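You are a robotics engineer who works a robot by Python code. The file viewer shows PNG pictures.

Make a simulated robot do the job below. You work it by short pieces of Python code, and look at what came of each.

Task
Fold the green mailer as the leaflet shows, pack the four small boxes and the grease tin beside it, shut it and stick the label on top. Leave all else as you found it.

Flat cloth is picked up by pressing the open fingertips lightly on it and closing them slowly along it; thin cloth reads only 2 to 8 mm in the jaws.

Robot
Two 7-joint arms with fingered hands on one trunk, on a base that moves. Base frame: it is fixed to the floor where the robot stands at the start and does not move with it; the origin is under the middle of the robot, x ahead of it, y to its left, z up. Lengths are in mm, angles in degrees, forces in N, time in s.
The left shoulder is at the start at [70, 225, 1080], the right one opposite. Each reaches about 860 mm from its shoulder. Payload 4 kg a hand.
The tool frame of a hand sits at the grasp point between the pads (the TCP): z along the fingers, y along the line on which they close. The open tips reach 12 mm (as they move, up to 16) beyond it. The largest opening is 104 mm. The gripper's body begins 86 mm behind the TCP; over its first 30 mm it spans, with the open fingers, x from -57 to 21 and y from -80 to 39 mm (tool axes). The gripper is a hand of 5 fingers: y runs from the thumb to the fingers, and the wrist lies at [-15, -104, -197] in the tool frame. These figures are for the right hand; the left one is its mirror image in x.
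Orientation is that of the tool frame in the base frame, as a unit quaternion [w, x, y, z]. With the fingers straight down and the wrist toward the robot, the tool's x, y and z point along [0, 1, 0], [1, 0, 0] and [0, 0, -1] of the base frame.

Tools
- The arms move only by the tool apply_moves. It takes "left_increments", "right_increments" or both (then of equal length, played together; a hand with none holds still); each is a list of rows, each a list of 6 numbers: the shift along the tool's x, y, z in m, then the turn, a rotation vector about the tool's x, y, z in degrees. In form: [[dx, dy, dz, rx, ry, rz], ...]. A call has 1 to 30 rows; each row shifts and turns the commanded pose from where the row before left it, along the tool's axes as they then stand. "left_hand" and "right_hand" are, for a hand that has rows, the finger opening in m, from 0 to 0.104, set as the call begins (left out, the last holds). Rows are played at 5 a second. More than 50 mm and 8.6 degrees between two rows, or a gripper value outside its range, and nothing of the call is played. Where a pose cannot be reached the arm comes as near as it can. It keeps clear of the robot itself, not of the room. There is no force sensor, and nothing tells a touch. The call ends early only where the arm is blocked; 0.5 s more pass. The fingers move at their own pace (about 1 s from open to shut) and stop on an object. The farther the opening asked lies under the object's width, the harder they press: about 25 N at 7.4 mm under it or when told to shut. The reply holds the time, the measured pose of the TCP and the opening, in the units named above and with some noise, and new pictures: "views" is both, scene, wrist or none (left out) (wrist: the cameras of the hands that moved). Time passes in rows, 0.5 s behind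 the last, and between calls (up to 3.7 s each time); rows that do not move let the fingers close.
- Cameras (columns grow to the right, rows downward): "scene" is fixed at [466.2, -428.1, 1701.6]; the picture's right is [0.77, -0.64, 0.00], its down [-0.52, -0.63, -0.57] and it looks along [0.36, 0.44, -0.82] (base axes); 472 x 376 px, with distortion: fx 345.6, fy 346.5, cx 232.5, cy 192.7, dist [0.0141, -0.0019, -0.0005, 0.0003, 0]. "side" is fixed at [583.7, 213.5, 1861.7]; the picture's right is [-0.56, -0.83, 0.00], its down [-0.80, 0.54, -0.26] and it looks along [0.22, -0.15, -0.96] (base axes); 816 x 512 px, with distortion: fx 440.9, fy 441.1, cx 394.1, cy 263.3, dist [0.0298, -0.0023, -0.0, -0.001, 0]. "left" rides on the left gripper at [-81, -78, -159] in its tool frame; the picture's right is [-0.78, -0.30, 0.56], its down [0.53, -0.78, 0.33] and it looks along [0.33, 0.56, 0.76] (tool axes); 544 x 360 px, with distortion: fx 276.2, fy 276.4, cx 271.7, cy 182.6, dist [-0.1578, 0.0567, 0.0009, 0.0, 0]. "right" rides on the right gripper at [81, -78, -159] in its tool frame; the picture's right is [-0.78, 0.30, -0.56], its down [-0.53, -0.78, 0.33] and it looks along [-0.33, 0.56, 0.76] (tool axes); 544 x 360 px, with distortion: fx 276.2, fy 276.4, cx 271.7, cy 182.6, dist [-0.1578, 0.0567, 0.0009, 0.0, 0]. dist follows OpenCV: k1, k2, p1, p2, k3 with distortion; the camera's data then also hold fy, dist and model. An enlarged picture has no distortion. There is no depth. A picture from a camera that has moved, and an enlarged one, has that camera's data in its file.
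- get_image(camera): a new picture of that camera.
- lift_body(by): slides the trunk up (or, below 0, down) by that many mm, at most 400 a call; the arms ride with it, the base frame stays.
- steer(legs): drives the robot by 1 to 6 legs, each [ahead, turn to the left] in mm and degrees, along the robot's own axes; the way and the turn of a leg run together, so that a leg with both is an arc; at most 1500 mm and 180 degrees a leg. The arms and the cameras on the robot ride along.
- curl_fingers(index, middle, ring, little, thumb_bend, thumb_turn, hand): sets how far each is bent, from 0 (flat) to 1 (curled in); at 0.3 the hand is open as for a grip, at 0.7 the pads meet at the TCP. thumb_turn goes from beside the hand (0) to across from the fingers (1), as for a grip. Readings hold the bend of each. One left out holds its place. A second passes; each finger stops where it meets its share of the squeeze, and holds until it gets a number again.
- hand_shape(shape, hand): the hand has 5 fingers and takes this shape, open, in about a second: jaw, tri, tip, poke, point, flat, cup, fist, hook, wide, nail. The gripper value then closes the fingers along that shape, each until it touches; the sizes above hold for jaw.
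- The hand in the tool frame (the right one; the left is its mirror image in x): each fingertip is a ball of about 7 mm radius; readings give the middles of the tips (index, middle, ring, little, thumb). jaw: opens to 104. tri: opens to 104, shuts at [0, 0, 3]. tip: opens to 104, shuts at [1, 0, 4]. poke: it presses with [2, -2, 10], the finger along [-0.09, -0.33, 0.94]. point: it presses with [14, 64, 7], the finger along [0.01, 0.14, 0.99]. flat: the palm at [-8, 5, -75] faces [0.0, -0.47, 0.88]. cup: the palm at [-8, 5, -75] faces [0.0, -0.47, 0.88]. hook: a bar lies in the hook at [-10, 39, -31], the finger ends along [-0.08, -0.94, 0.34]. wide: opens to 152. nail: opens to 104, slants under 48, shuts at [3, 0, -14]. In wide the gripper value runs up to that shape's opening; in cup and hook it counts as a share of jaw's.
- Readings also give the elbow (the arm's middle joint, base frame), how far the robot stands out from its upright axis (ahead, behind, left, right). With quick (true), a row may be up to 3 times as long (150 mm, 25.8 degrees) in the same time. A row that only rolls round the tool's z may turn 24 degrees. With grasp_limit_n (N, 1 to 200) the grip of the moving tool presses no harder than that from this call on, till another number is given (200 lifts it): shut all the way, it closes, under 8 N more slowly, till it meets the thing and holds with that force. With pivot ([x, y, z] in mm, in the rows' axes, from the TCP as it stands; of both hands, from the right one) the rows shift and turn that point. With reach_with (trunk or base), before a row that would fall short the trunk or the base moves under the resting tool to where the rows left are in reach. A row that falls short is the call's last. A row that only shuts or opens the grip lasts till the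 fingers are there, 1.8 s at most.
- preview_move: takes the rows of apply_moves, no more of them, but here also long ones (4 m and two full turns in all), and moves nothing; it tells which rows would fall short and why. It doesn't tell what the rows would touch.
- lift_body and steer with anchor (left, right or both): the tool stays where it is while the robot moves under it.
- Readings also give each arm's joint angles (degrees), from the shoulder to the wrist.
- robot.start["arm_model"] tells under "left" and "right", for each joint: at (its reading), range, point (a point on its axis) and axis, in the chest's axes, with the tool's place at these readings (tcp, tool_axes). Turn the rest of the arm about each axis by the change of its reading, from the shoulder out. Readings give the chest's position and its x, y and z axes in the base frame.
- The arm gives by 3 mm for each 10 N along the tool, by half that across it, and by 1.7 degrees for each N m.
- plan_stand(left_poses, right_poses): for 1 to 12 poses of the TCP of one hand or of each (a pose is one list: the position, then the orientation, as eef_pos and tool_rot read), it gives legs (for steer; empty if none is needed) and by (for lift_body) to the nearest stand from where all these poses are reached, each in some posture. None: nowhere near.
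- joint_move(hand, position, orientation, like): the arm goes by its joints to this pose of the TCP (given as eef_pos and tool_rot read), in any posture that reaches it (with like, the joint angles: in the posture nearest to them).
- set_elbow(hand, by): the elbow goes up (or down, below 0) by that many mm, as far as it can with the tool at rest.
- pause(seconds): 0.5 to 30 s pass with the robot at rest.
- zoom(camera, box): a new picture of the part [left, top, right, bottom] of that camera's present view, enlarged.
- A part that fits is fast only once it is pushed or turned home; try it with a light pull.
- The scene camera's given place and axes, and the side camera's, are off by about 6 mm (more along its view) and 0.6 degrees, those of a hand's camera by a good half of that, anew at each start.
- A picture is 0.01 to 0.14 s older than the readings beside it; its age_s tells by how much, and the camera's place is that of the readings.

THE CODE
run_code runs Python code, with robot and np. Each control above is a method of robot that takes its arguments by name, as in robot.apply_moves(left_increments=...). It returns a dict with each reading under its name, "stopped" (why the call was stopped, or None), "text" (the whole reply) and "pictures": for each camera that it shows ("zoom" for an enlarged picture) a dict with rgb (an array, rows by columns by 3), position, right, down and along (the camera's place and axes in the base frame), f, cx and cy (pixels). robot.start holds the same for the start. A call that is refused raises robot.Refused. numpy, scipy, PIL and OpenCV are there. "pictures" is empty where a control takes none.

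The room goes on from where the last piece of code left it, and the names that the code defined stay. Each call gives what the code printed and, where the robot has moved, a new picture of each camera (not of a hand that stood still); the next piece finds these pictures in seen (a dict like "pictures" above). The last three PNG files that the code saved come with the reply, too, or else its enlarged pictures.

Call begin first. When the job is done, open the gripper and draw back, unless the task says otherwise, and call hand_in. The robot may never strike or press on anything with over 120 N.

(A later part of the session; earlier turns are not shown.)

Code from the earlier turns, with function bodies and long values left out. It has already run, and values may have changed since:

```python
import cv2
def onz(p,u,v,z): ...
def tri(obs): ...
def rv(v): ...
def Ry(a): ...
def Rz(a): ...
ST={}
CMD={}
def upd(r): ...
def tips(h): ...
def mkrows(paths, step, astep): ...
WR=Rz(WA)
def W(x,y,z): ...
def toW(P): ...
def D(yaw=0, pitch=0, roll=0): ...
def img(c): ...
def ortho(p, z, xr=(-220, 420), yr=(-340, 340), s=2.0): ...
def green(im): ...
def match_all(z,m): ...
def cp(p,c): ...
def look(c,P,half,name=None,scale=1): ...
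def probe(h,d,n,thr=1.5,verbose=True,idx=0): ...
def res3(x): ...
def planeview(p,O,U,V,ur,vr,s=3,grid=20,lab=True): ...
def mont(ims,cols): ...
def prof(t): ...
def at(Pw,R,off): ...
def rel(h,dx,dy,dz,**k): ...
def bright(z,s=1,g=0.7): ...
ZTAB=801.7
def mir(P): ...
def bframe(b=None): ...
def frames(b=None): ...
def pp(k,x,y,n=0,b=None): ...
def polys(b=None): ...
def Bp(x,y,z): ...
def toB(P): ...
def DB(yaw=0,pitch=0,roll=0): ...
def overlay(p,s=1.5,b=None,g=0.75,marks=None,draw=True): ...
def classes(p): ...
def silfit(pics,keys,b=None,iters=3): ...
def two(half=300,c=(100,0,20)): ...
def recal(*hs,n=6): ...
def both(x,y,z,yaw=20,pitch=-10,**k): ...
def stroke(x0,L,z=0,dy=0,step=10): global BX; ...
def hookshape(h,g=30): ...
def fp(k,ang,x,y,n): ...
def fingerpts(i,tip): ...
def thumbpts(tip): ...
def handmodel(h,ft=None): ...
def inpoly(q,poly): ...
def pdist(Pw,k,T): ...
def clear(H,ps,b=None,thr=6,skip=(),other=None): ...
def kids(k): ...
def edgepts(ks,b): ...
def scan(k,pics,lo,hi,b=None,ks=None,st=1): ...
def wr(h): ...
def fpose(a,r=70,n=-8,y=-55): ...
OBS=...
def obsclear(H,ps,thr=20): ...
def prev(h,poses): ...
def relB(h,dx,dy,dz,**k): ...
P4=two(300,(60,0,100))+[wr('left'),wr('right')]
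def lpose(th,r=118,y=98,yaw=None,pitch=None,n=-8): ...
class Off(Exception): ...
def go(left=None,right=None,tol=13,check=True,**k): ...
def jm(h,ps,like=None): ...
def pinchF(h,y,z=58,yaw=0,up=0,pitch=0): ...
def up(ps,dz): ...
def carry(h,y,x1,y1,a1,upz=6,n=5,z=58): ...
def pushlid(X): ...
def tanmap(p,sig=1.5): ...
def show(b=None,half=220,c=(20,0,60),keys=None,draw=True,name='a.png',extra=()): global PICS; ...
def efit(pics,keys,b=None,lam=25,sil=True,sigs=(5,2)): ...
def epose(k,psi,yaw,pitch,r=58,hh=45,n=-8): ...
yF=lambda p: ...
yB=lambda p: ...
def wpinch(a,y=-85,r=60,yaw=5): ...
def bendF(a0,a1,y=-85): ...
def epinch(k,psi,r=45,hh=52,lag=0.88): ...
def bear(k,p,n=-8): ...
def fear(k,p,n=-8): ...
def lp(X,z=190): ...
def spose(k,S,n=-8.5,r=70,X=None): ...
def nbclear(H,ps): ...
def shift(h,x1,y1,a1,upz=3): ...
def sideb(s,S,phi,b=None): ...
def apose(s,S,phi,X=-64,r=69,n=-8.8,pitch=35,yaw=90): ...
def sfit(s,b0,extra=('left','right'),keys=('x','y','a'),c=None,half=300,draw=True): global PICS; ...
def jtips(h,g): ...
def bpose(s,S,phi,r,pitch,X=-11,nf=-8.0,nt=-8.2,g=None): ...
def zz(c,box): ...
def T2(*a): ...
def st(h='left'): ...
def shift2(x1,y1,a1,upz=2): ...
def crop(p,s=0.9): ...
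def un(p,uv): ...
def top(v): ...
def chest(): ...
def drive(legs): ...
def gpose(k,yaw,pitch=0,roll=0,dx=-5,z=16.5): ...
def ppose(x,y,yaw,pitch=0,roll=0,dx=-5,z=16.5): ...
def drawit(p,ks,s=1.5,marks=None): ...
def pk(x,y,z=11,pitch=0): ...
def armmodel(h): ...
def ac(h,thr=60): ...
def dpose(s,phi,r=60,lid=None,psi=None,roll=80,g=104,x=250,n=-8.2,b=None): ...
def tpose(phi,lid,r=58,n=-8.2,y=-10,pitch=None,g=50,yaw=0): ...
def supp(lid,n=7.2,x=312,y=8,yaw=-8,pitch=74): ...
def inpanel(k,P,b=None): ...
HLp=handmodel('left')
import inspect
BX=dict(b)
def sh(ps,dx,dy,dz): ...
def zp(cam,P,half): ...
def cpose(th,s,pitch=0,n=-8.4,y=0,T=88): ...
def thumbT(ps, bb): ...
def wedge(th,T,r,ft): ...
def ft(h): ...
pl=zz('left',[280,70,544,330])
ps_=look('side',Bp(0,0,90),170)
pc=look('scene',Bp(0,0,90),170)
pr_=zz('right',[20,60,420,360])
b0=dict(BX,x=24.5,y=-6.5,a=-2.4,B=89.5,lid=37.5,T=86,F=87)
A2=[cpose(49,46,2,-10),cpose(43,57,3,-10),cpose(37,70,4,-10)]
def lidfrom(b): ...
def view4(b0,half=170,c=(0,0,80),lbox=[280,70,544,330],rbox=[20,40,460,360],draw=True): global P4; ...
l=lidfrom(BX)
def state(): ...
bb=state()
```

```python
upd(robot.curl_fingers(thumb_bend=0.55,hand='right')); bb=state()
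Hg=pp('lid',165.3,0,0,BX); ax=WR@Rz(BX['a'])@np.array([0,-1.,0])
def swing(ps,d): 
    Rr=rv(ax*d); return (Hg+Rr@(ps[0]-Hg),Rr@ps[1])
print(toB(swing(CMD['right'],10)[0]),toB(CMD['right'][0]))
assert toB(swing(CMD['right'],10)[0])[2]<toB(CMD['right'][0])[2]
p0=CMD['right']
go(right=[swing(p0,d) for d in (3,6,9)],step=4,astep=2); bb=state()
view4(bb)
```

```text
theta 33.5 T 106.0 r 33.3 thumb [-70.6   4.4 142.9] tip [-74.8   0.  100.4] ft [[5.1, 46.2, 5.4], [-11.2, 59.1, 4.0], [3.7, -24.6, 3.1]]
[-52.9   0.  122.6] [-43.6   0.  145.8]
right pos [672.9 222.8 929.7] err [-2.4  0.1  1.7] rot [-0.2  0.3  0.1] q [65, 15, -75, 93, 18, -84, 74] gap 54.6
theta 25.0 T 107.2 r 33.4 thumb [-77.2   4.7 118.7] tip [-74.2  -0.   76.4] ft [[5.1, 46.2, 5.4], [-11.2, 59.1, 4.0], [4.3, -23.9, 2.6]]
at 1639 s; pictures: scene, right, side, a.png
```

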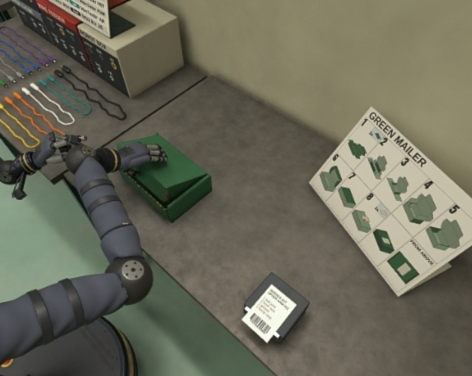

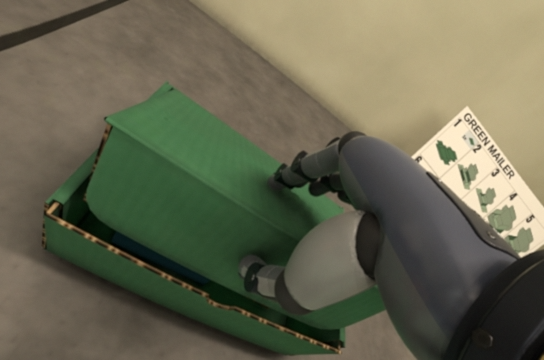

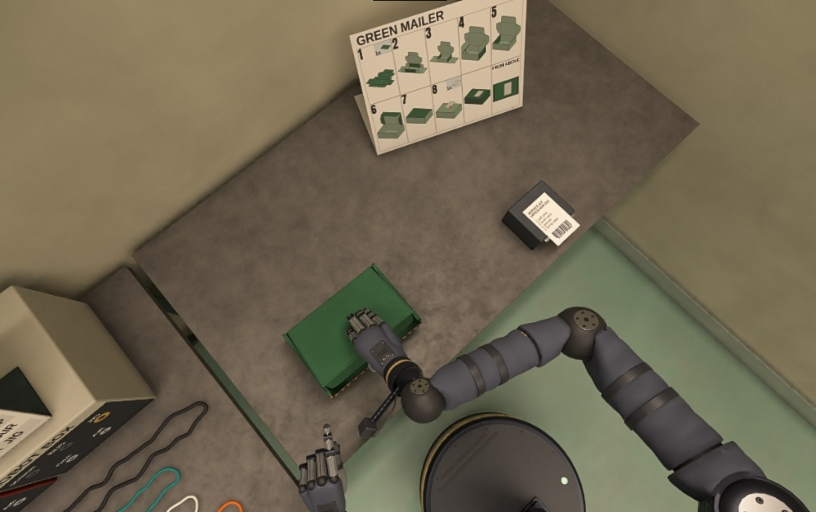

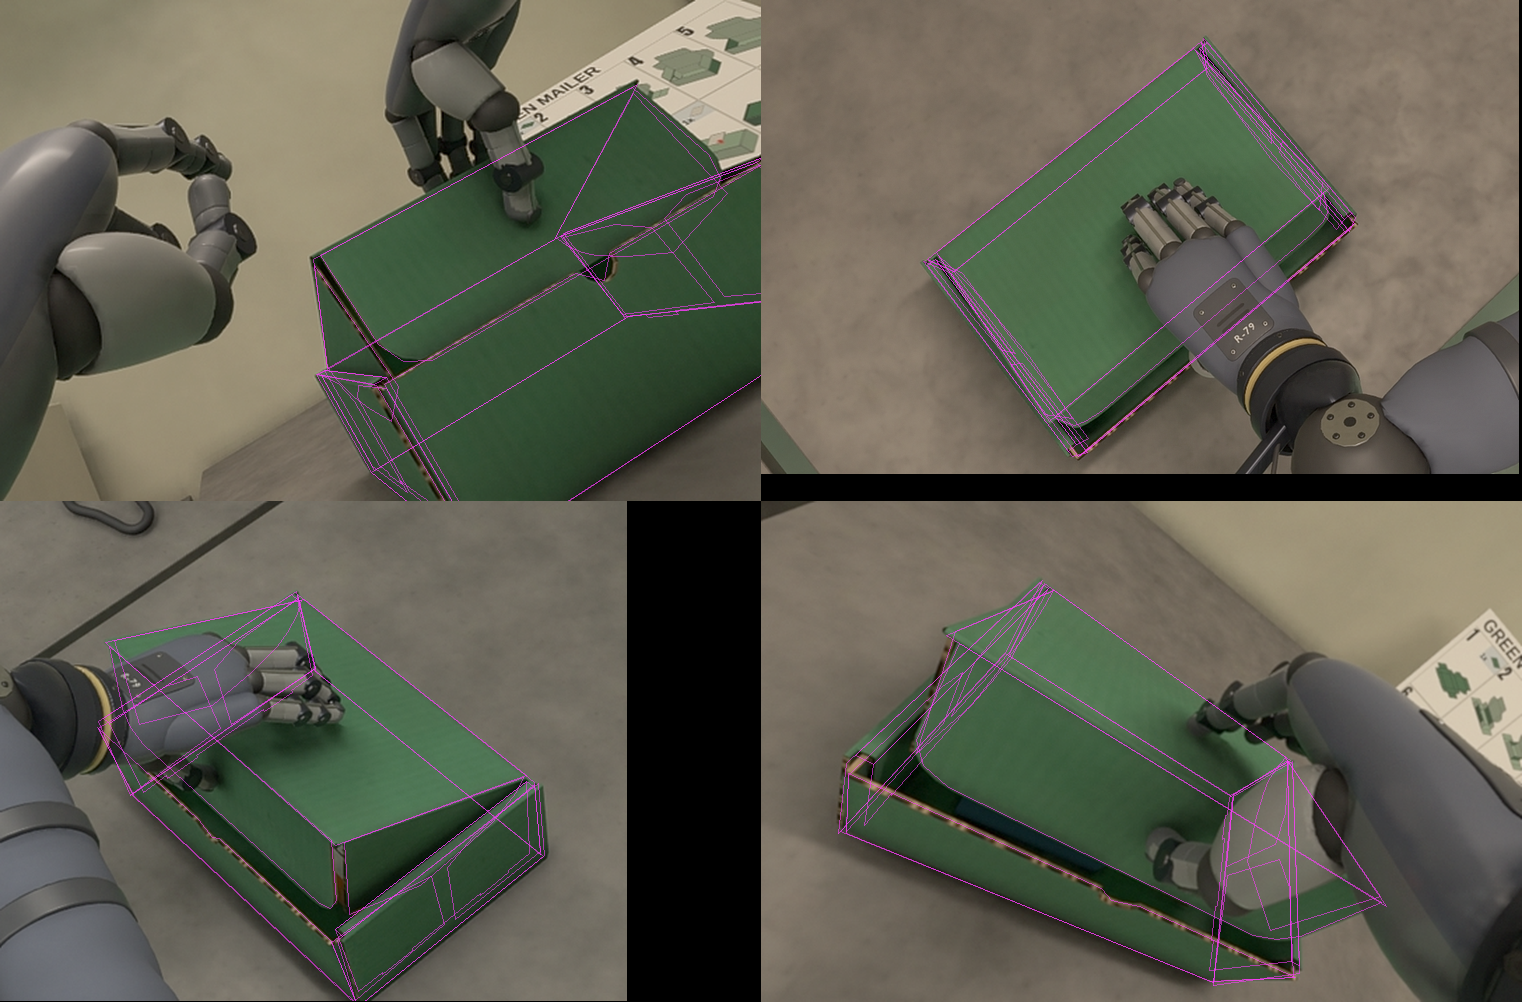

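```python
go(right=[swing(p0,d) for d in (12,16)],step=4,astep=2); bb=state()
upd(robot.curl_fingers(thumb_bend=0.3,hand='right')); print(ft('right'))
tipi=ft('right')[0].copy(); tipi[0]=0
def cpose2(th,s,pitch,n=-8.4,y=0):
    bb=dict(BX,lid=180-BX['B']-th,T=92)
    return at(pp('lid',329.5-s,y,n,bb),DB(0,pitch),tipi),bb
l=lidfrom(BX); print(l,inpanel('lid',tips('right')[0],dict(BX,lid=l)))
A3=[cpose2(15,62,16),cpose2(11,58,12),cpose2(7,54,8)]
H=handmodel('right')
for ps,bb in A3: print(clear(H,ps,bb,thr=10,other=(HLp,CMD['left'])))
go(right=[a[0] for a in A3],step=4,astep=2)
l=lidfrom(BX); print(l,180-BX['B']-l,ft('right')); view4(dict(BX,lid=l,T=92))
```

```text
right pos [668.  221.5 912.9] err [-3.  -0.7  1.9] rot [-0.1  0.1  0.2] q [62, 16, -79, 96, 8, -83, 80] gap 54.7
theta 18.0 T 106.5 r 33.0 thumb [-81.1   3.9  99.3] tip [-73.4  -0.   57.1] ft [[5.1, 46.2, 5.4], [-11.2, 59.1, 4.0], [4.3, -23.9, 2.6]]
[[  6.4  46.8   5.5]
 [-11.2  59.1   4. ]
 [-27.5  59.   -0.4]
 [-43.2  56.3 -19.3]
 [ -1.1 -57.7   1.9]]
73.75 [270.6   7.   -8.4]
idx3/lid:0 mid3/lid:8
idx3/lid:0 mid3/lid:6
idx3/lid:0 mid3/lid:5 ring3/lid:9
right pos [655.5 222.2 904.2] err [-1.3  1.4 -0.8] rot [-0.  -0.   0.1] q [64, 15, -76, 93, 22, -85, 74] gap 91.2
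83.5 7.0 [[  6.4  48.8   5.1]
 [-11.2  59.1   4. ]
 [-27.5  59.   -0.4]
 [-43.2  56.3 -19.3]
 [ -1.1 -57.7   1.9]]
at 1643 s; pictures: scene, right, side, a.png
```

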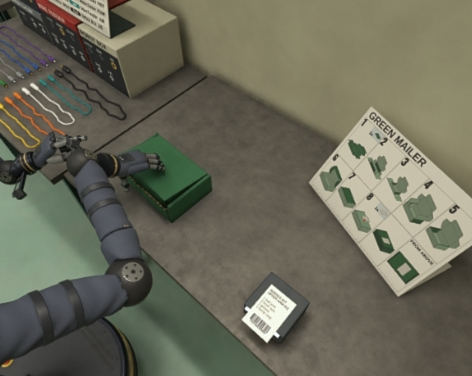

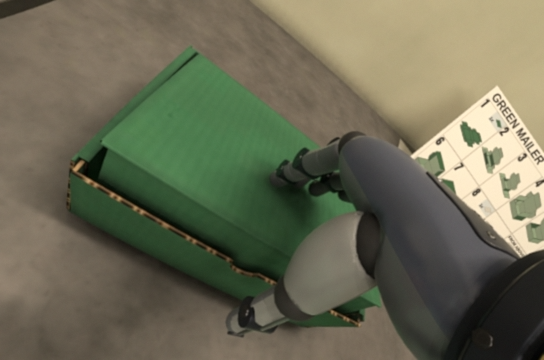

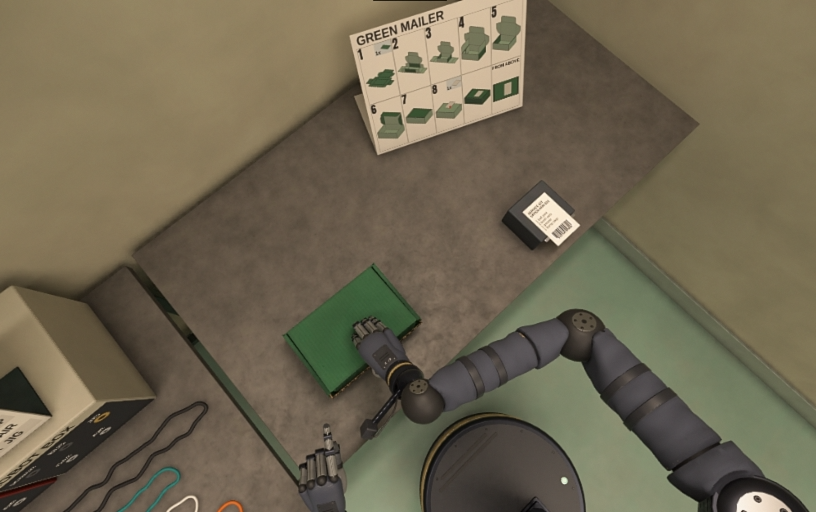

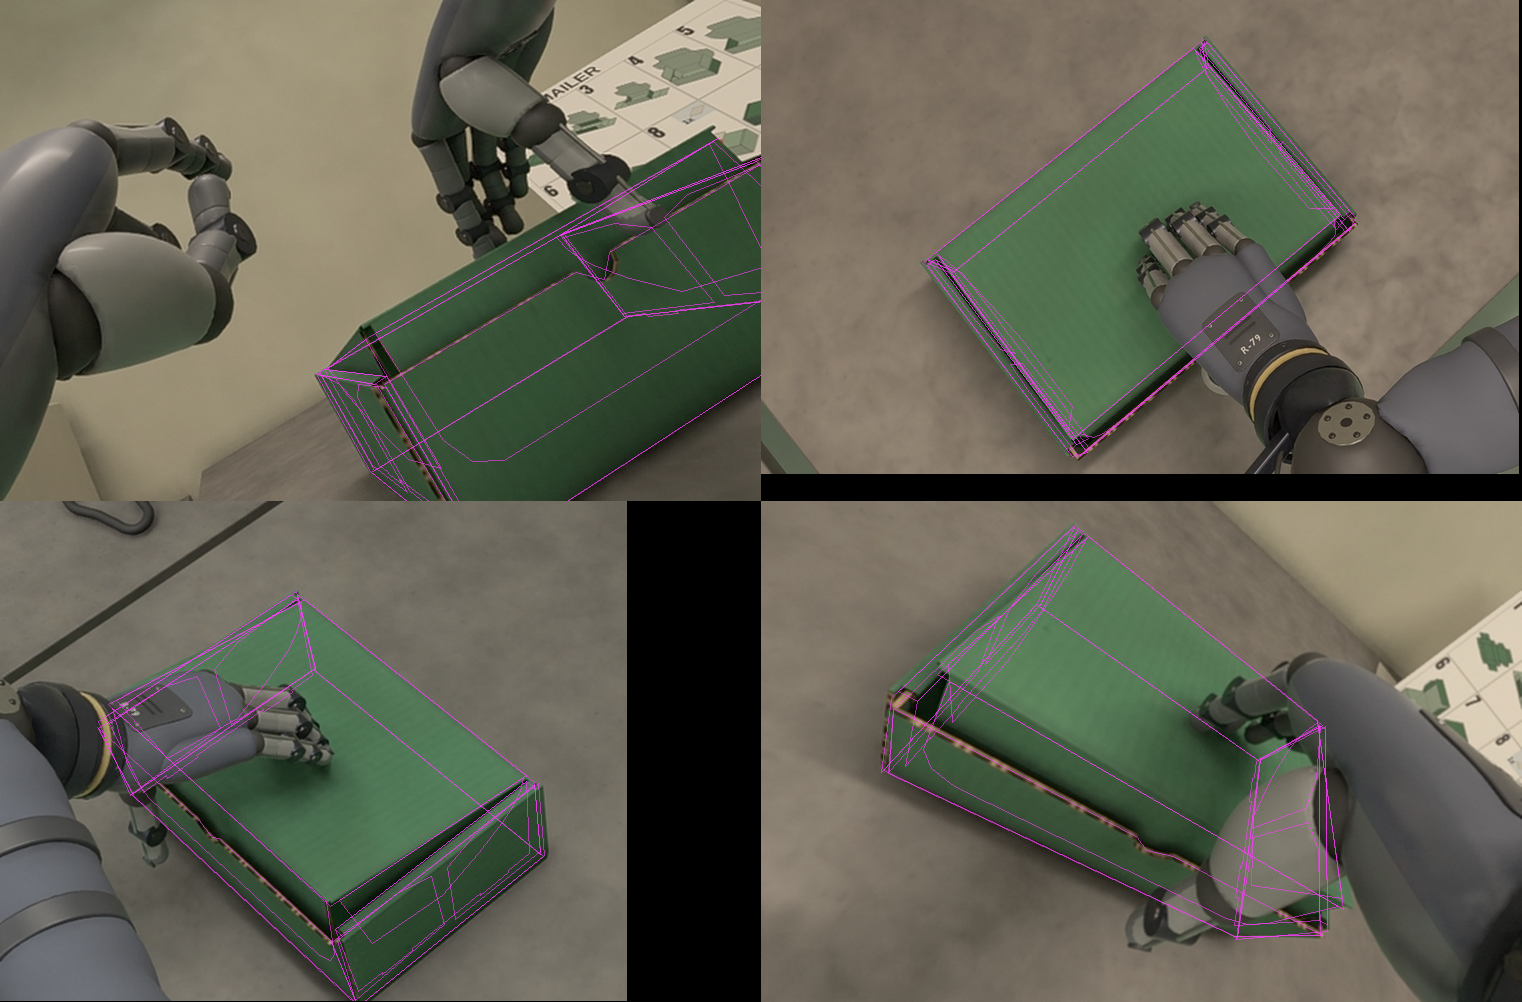

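```python
tipi=ft('right')[0].copy(); tipi[0]=0
A4=[cpose2(4,50,6),cpose2(1.5,47,4),cpose2(-0.7,45,3)]
go(right=[a[0] for a in A4],step=2.5,astep=2,hold=2)
l=lidfrom(BX); print(l,180-BX['B']-l,ft('right')); view4(dict(BX,lid=90.5,T=89),draw=False)
```

```text
right pos [642.8 218.8 893.1] err [-1.3 -0.6 -0.7] rot [0.1 0.  0. ] q [63, 15, -74, 92, 26, -87, 72] gap 90.0
92.25 -1.75 [[  6.6  47.5   6.2]
 [-11.2  59.1   4. ]
 [-27.5  59.   -0.4]
 [-43.2  56.3 -19.3]
 [ -1.1 -57.7   1.9]]
at 1645 s; pictures: scene, right, side, a.png
```

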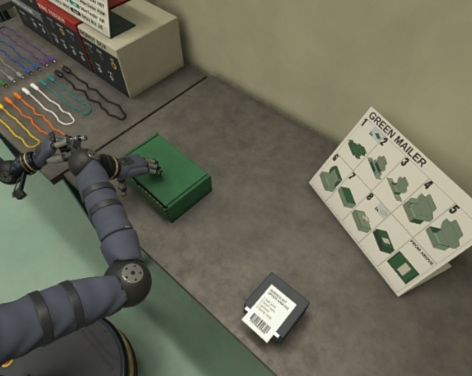

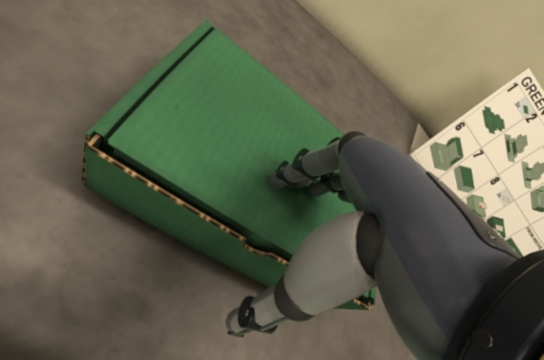

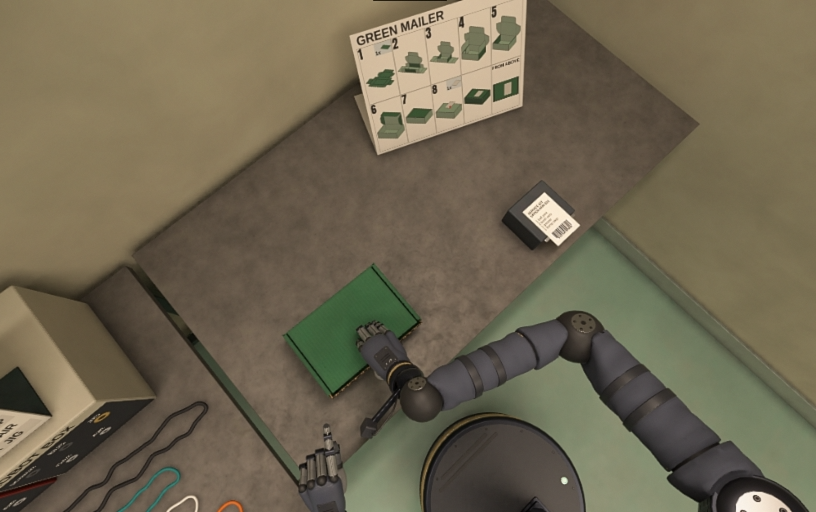

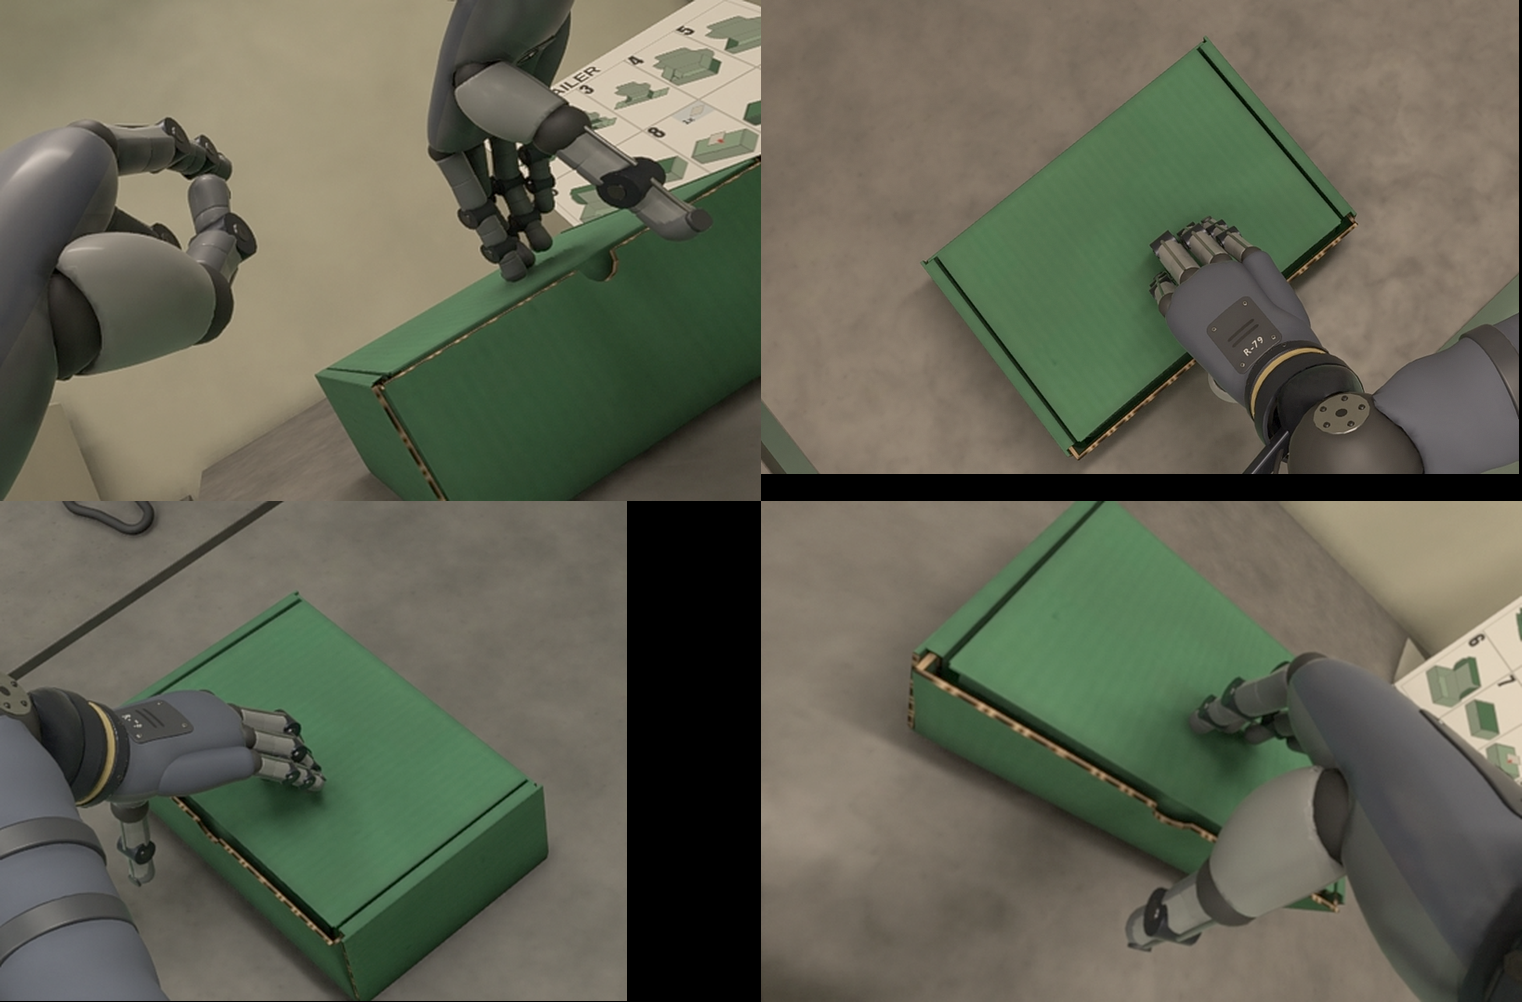

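```python
rel('right',0,0,-2,step=1,hold=3); print(ft('right'))
rel('right',0,0,16,step=2.5,hold=3)
view4(dict(BX,lid=90.5,T=89),draw=False)
```

```text
right pos [643.6 219.5 891.8] err [-0.5  0.1  0. ] rot [-0.1 -0.   0.2] q [63, 14, -74, 92, 26, -86, 72] gap 89.6
[[  6.6  47.5   6.2]
 [-11.2  59.1   4. ]
 [-27.5  59.   -0.4]
 [-43.2  56.3 -19.3]
 [ -1.1 -57.7   1.9]]
right pos [643.  218.2 908.1] err [-1.1 -1.2  0.3] rot [0.1 0.  0.2] q [64, 15, -73, 93, 27, -88, 72] gap 90.3
at 1648 s; pictures: scene, right, side, a.png
```

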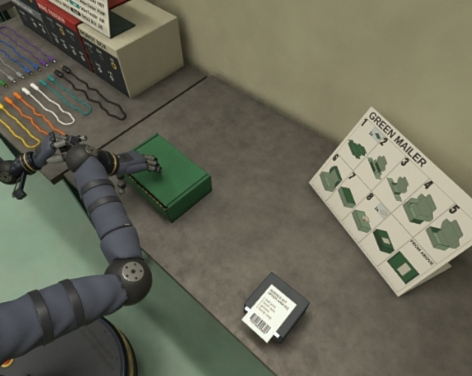

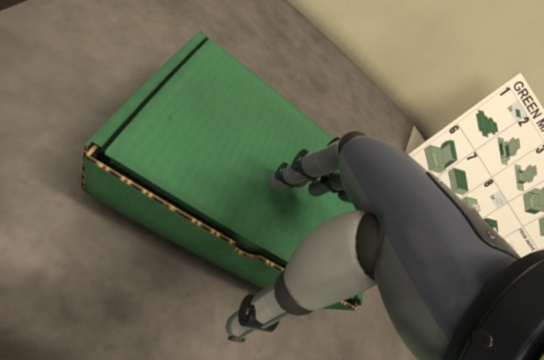

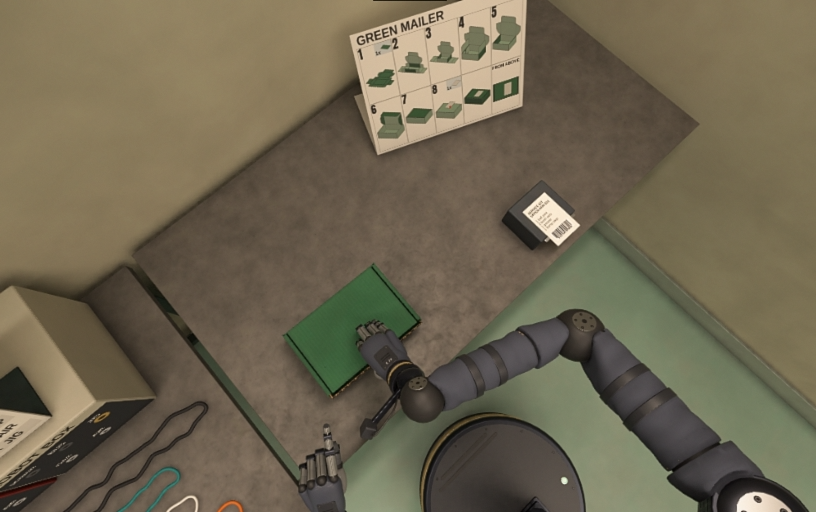

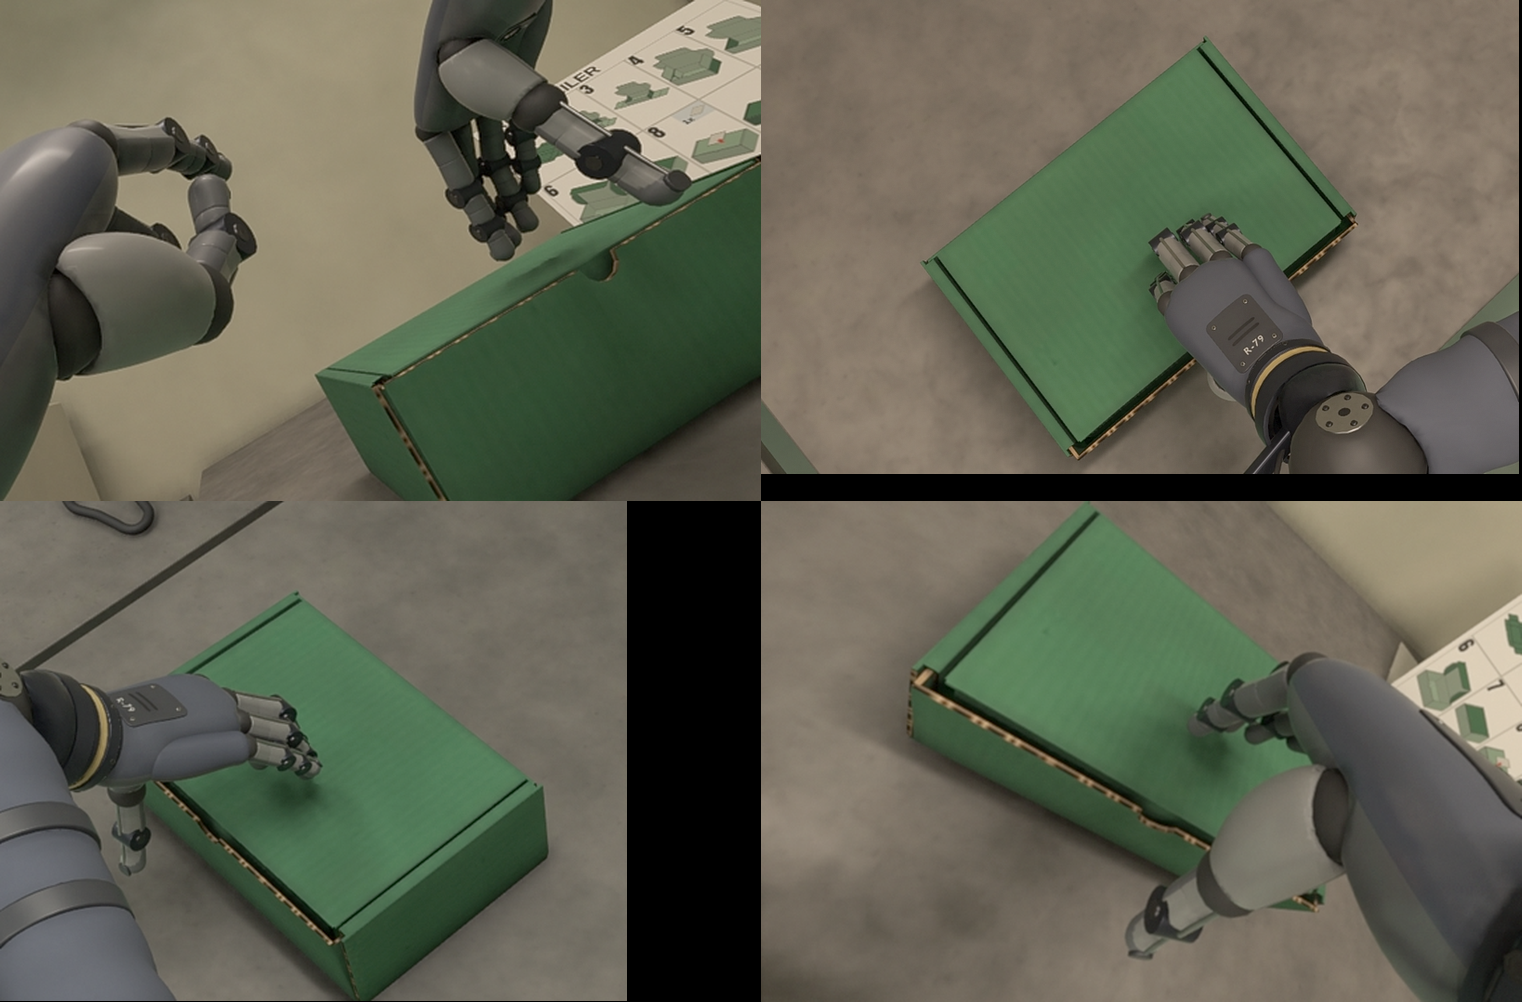

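```python
rel('right',-10,-40,110,step=20)
BX.update(lid=91,T=89)
b=show(BX,half=170,c=(0,0,70),keys=['x','y','a','F','B'])
z1=zz('side',[405,65,535,145]); z2=zz('scene',[330,195,450,295]); z3=zz('side',[485,170,600,260]); z4=zz('scene',[225,260,330,355])
mont([bright(z1,1,0.9),bright(z3,1,0.9),bright(z2,1.35,0.9),bright(z4,1.35,0.9)],2).save('b.png')
```

```text
right pos [ 637.2  179.8 1020.1] err [-2.8  1.4  2.3] rot [-0.1 -0.   0.1] q [73, 20, -65, 102, 37, -99, 68] gap 90.3
{'x': 25.7, 'y': -7.1, 'a': -2.1, 'F': 86.2, 'B': 90.5}
at 1650 s; pictures: scene, right, side, a.png, b.png
```

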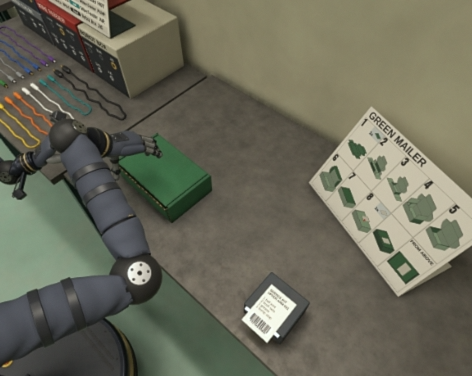

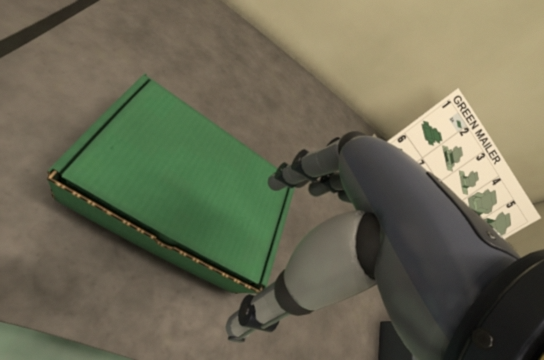

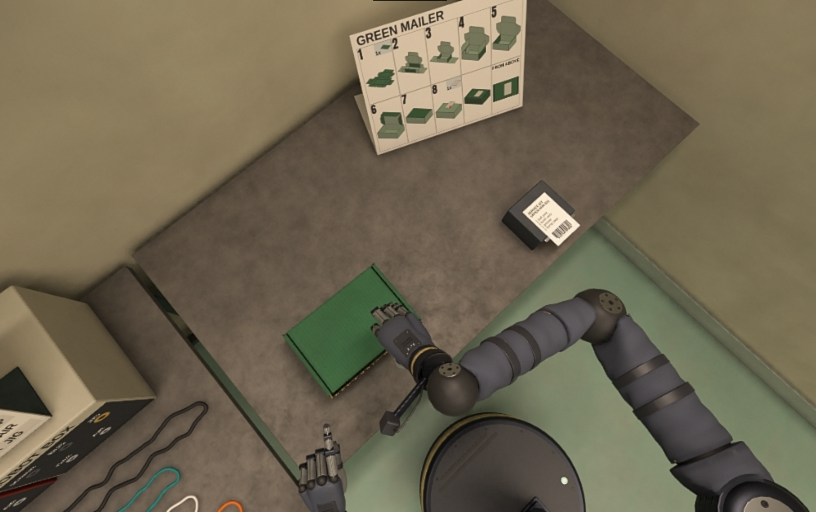

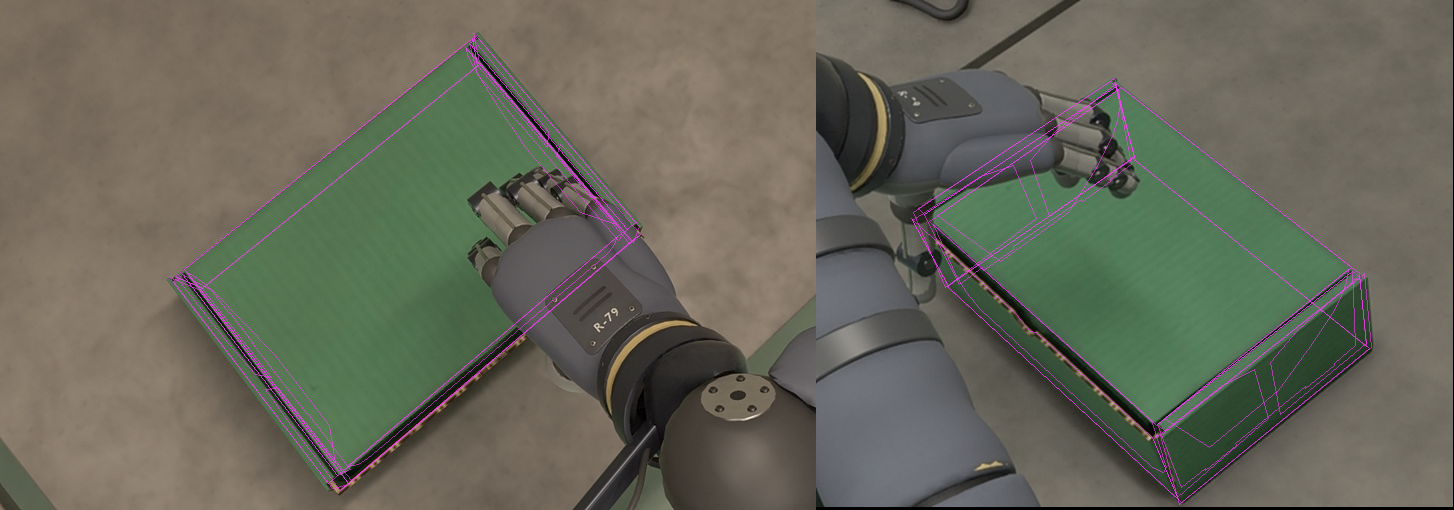

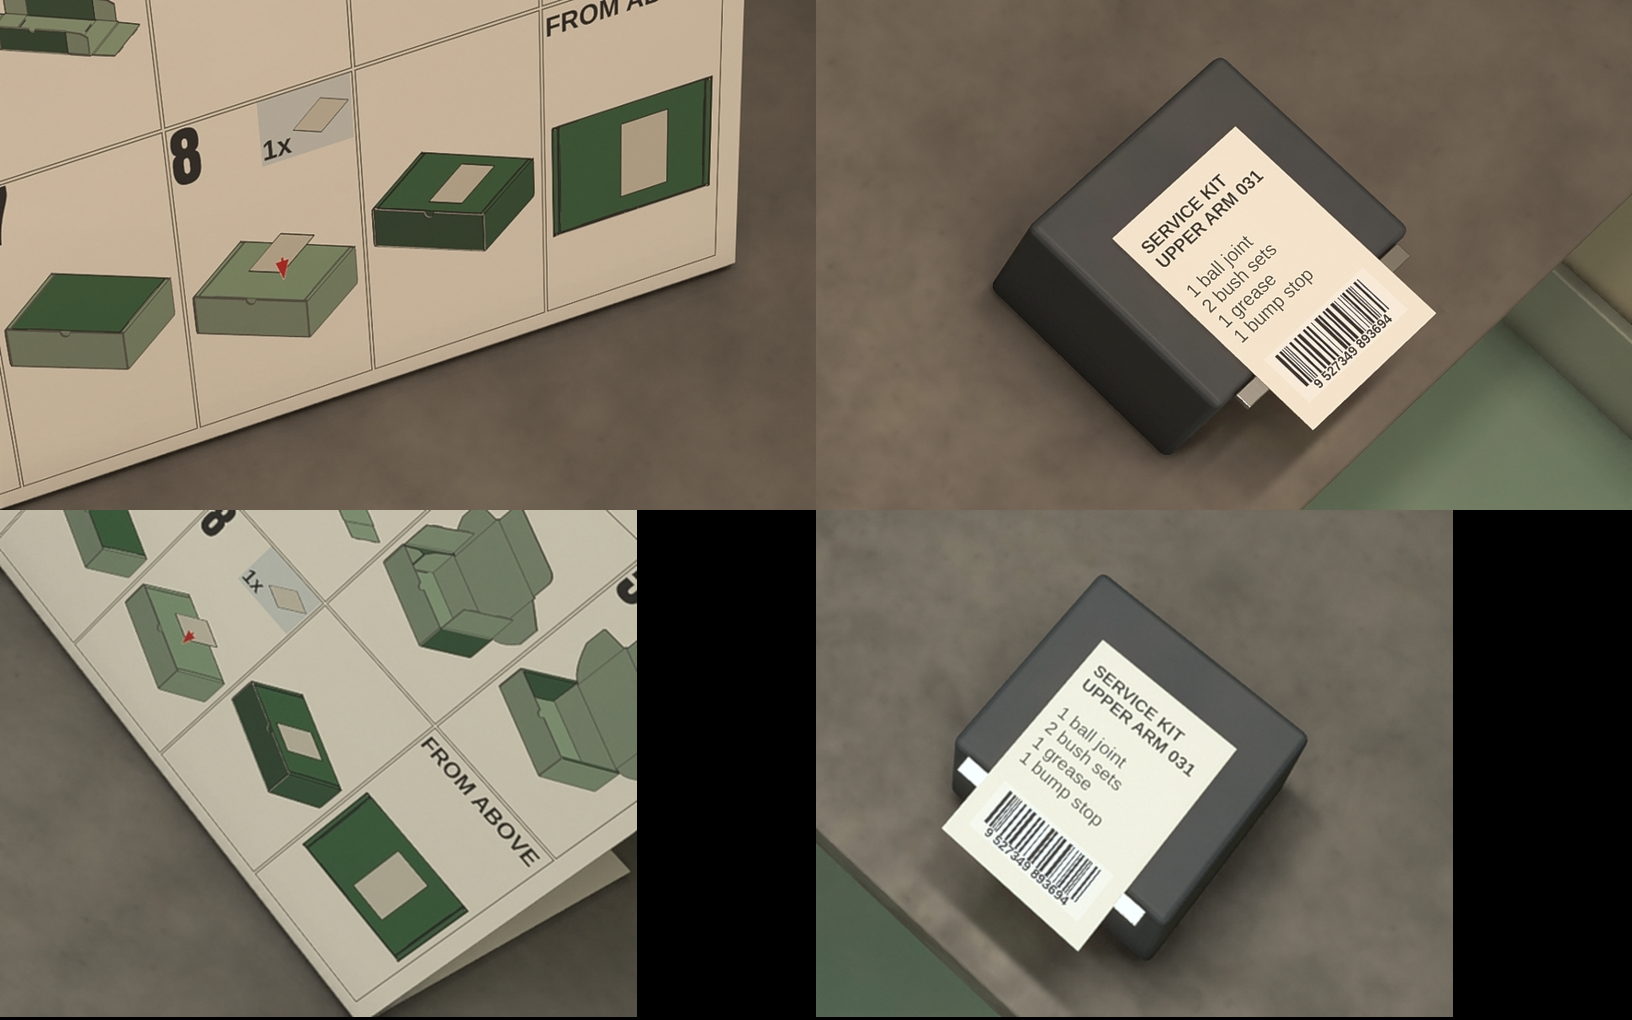

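```python
def quad(mask):
    c=max(cv2.findContours(mask.astype('uint8'),cv2.RETR_EXTERNAL,cv2.CHAIN_APPROX_NONE)[0],key=cv2.contourArea)
    hull=cv2.convexHull(c)
    for e in np.linspace(.01,.1,20):
        a=cv2.approxPolyDP(hull,e*cv2.arcLength(hull,True),True)[:,0].astype(float)
        if len(a)==4: break
    P=c[:,0].astype(float); Ls=[]
    for i in range(4):
        p,q=a[i],a[(i+1)%4]; d=(q-p)/np.linalg.norm(q-p); t=(P-p)@d; n=np.abs((P-p)@np.array([-d[1],d[0]]))
        S=P[(t>.1*np.linalg.norm(q-p))&(t<.9*np.linalg.norm(q-p))&(n<4)]
        vx,vy,x0,y0=cv2.fitLine(S.astype('f4'),cv2.DIST_HUBER,0,.01,.01).ravel(); Ls.append(np.cross([x0,y0,1],[x0+vx,y0+vy,1]))
    Q=np.array([np.cross(Ls[i-1],Ls[i]) for i in range(4)]); return Q[:,:2]/Q[:,2:]
from scipy import ndimage as ndi
z=zz('side',[483,72,531,106]); im=z['rgb'].astype(float); g=(im[...,0]<0.55*np.median(im[...,0]))
lab,n=ndi.label(g); big=lab==np.argmax(np.bincount(lab.ravel())[1:])+1; full=ndi.binary_fill_holes(big)
Qb=quad(full); hole=full&~big; l2,_=ndi.label(hole); hole=l2==np.argmax(np.bincount(l2.ravel())[1:])+1; Ql=quad(hole)
def order(Q): 
    s=Q.sum(1); d=Q[:,0]-Q[:,1]; return np.array([Q[s.argmin()],Q[d.argmax()],Q[s.argmax()],Q[d.argmin()]],'f4')
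Hm=cv2.getPerspectiveTransform(order(Qb),np.array([[85.5,128],[85.5,-128],[-85.5,-128],[-85.5,128]],'f4'))
Lq=cv2.perspectiveTransform(order(Ql)[None],Hm)[0]; print(Lq,Lq.mean(0))
# real label
def labelq(p,thr=0.8):
    im=p['rgb'].astype(float); m=(im.min(2)>thr*np.percentile(im.min(2),97)*0.85); m=ndi.binary_fill_holes(ndi.binary_closing(m,iterations=1)); m=ndi.binary_opening(m,iterations=9 if im.shape[1]>600 else 8); return quad(m)
Qs=labelq(z3); Qc=labelq(z4); print(Qs,Qc)
bright(z,1,.9).save('a.png')
```

```text
[[-81.9  69.3]
 [-81.9  68.8]
 [-82.8  69.2]
 [-82.8  69.2]] [-82.3  69.1]
[[419.  126.4]
 [619.3 312.7]
 [496.6 429.1]
 [296.3 238. ]] [[212.2  96.3]
 [310.8 176.9]
 [193.7 326.3]
 [ 93.  235.4]]
at 1650 s; pictures: a.png
```

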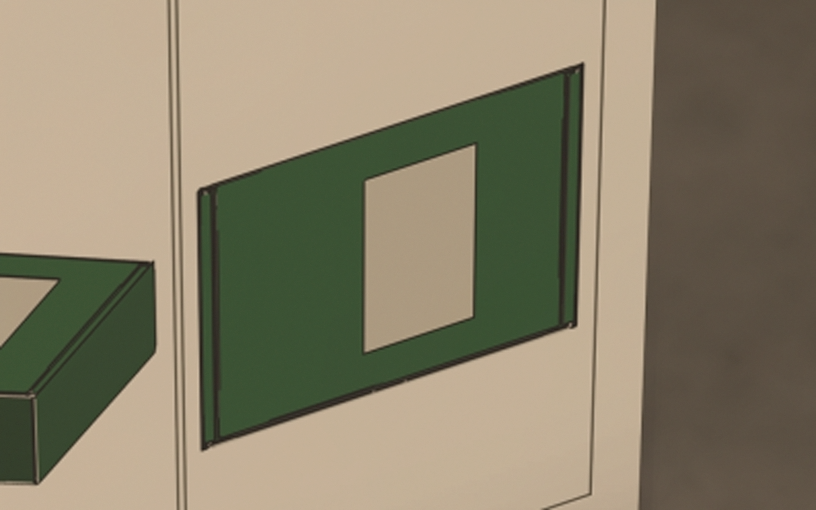

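```python
Hm=cv2.getPerspectiveTransform(np.array([[197,189],[584,63],[577,326],[202,450]],'f4'),np.array([[85.5,128],[85.5,-128],[-85.5,-128],[-85.5,128]],'f4'))
Lq=cv2.perspectiveTransform(np.array([[[364,180.5],[476.5,143],[473.5,317],[363.5,353.5]]],'f4'),Hm)[0]; print(Lq,Lq.mean(0))
# label corners: far-right, near-right, near-left, far-left
pairs=[(Qs[0],Qc[1]),(Qs[1],Qc[2]),(Qs[2],Qc[3]),(Qs[3],Qc[0])]
LC=[]
for a_,c_ in pairs:
    X,r=tri([(z3,*a_),(z4,*c_)]); LC.append(X); print(toW(X).round(1),np.round(r,1))
LC=np.array(LC)
# grey bar & dispenser corners
for nm,a_,c_ in(('bar L front',(1243-816,408),((957-816)/1.35,(769-510)/1.35)),('bar R front',(1409-816,258),((1136-816)/1.35,(925-510)/1.35)),('top front L',(1215-816,405),((957-816)/1.35,(743-510)/1.35)),('top front R',(1405-816,231),((1153-816)/1.35,(925-510)/1.35)),('top back R',(1220-816,59),((1306-816)/1.35,(741-510)/1.35)),('top back L',(1031-816,227),((1102-816)/1.35,(576-510)/1.35))):
    X,r=tri([(z3,*a_),(z4,*c_)]); print(nm,toW(X).round(1),np.round(r,1))
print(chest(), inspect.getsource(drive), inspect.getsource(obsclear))
```

```text
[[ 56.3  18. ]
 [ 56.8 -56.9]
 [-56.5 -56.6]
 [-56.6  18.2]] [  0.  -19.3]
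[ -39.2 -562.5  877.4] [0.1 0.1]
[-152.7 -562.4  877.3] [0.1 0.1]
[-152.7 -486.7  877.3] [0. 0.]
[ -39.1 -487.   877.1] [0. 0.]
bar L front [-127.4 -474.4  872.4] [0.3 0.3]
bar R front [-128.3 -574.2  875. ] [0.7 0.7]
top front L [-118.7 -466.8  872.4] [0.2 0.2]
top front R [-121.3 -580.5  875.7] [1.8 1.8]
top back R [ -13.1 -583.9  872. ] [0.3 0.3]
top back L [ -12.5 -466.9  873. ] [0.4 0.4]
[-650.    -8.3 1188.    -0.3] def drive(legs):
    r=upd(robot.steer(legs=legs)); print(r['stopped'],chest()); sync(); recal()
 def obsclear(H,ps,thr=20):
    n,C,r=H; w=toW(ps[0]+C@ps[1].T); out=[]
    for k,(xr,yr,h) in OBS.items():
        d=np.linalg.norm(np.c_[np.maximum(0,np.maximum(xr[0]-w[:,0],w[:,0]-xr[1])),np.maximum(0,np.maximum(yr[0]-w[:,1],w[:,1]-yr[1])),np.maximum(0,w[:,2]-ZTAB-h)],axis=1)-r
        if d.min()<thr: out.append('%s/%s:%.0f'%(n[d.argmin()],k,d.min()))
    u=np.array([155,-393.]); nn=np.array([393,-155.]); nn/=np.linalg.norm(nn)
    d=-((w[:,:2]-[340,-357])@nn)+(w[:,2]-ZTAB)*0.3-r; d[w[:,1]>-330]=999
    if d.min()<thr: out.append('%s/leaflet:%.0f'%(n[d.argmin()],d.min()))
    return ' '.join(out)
at 1650 s; pictures: none, as the robot has not moved
```

```python
BX.update(x=25.2,y=-6.8,a=-2.2,F=86.6,B=90.2,lid=90.5)
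ps0=wr('side'); print([toW(onz(ps0,u,v,0)).round() for u,v in((600,228),(700,312),(810,405))], [toW(onz(ps0,u,v,ZTAB)).round() for u,v in((698,124),(550,2))])
print(OBS)
print({k:v['range'] if isinstance(v,dict) and 'range' in v else None for k,v in robot.start['arm_model']['right'].items()} if isinstance(robot.start['arm_model']['right'],dict) else '')
print(str(robot.start['arm_model']['right'])[:1500])
LY=-524.6; LZ=877.2
G0=(W(-141.5,LY,LZ)-D(0,90)@np.array([0,0,3.5]),D(0,90))
PRE=(G0[0]+WR@np.array([-60,0,0]),G0[1])
path=[(W(-150,-200,1020),D(0,40)),(W(-215,-400,960),D(0,75)),PRE,G0]
print(prev('right',path)[:700])
```

```text
[array([ -246., -1120.,     0.]), array([ -771., -1142.,    -0.]), array([-1281., -1159.,     0.])] [array([ -173., -1052.,   802.]), array([  367., -1057.,   802.])]
{'disp': ((-155, -10), (-588, -466), 70), 'robotbox': ((218, 600), (425, 900), 260), 'cords': ((-150, 170), (350, 900), 10)}
{'at': None, 'range': None, 'point': None, 'axis': None, 'slides': None, 'tcp': None, 'tool_axes': None}
{'at': [83.37, 27.96, -55.12, 115.43, 58.02, -113.35, 68.74], 'range': [[-66.0, 170.0], [-23.0, 147.0], [-147.0, 147.0], [2.0, 144.0], [-164.0, 164.0], [-115.0, 115.0], [-172.0, 172.0]], 'point': [[69.8, -155.1, 0.1], [69.8, -225.1, 0.1], [156.7, -271.5, -10.0], [368.3, -365.4, -23.1], [390.8, -282.7, 30.8], [396.6, -102.4, 139.8], [429.7, -102.4, 95.9]], 'axis': [[0.0, -1.0, -0.0001], [-0.1153, 0.0001, -0.9933], [0.8774, -0.4688, -0.1019], [-0.1718, -0.5053, 0.8457], [0.0278, 0.8556, 0.5168], [0.7443, -0.3628, 0.5607], [0.6016, -0.0003, -0.7988]], 'slides': [False, False, False, False, False, False, False], 'tcp': [501.0, -87.4, -57.5], 'tool_axes': [[0.0004, 1.0, 0.0], [1.0, -0.0004, -0.0003], [-0.0003, 0.0, -1.0]]}
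every row is in reach
right fingertips at the last pose, as now bent (base frame): [[639.0, -302.0, 924.0], [639.0, -319.0, 937.0], [638.0, -337.0, 937.0], [621.0, -354.0, 935.0], [636.0, -311.0, 819.0]]
at 1650 s; pictures: scene, side
```

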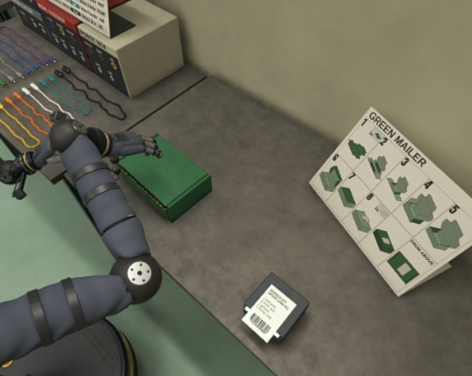

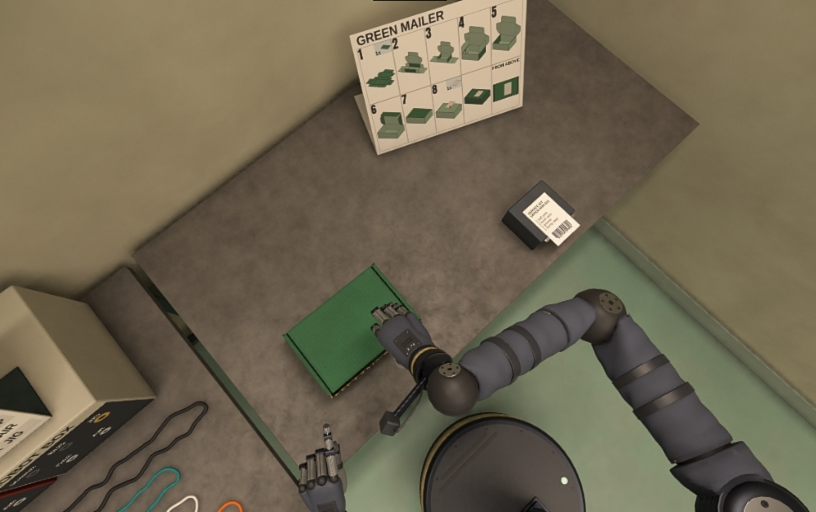

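```python
go(right=path[0],step=25)
upd(robot.hand_shape(shape='tri',hand='right')); 
go(rg=0,hold=6); TS=ft('right'); print(TS,ST['right_bend'])
go(rg=30,hold=4); TO=ft('right'); print(TO)
print(thumbpts(TS[4]),thumbpts(TO[4]))
go(right=path[1],step=25); ac('right')
```

```text
right pos [ 582.5   10.4 1021.1] err [-0.3 -0.8  1.1] rot [0.2 0.  0.1] q [53, 62, -72, 144, -8, -80, 83] gap 90.3
right pos [ 582.1    9.1 1021.3] err [-0.7 -2.1  1.3] rot [ 0.3 -0.1  0.2] q [53, 62, -72, 144, -8, -80, 83] gap 0.1
[[  9.    9.8   4.3]
 [ -8.3   3.3   4. ]
 [-25.6  -6.9 -54. ]
 [-36.6  -8.1 -61.8]
 [ -0.6  -5.6   4.2]] [0.67, 0.71, 0.95, 0.96, 0.7, 1.0]
right pos [ 582.1    9.1 1021.3] err [-0.7 -2.1  1.3] rot [ 0.3 -0.1  0.2] q [53, 62, -72, 144, -8, -80, 83] gap 29.4
[[  8.3  21.4   2.6]
 [ -8.9  21.8   4.9]
 [-25.6  -6.9 -54. ]
 [-36.6  -8.1 -61.8]
 [ -0.1 -23.3   2.8]]
[array([  4., -27., -95.]), array([  1.9, -17.8, -49.9]), array([  0.4, -10.5, -17.7]), array([-0.6, -5.6,  4.2])] [array([  4., -27., -95.]), array([  2.1, -35.4, -49.8]), array([  0.8, -29.2, -17.3]), array([ -0.1, -23.3,   2.8])]
Traceback (most recent call last):
  File "code215", line 7, in <module>
    go(right=path[1],step=25); ac('right')
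    ~~^^^^^^^^^^^^^^^^^^^^^^^
  File "code59", line 13, in go
    if 'fall short' in t: raise Off('preview: '+t[:400])
                          ^^^^^^^^^^^^^^^^^^^^^^^^^^^^^^
Off: preview: right hand would fall short: row 1 (row 1: joint 4 at its end (1 is at the shoulder); short by 207.0 mm and 33.0 degrees; another posture of the arm reaches the last pose; with reach_with the robot looks for a place from which the rows are in reach)
right fingertips at the last pose, as now bent (base frame): [[553.0, -186.0, 981.0], [557.0, -203.0, 981.0], [495.0, -229.0, 968.0], [490.0, -242.0,
at 1662 s; pictures: scene, right, side
```

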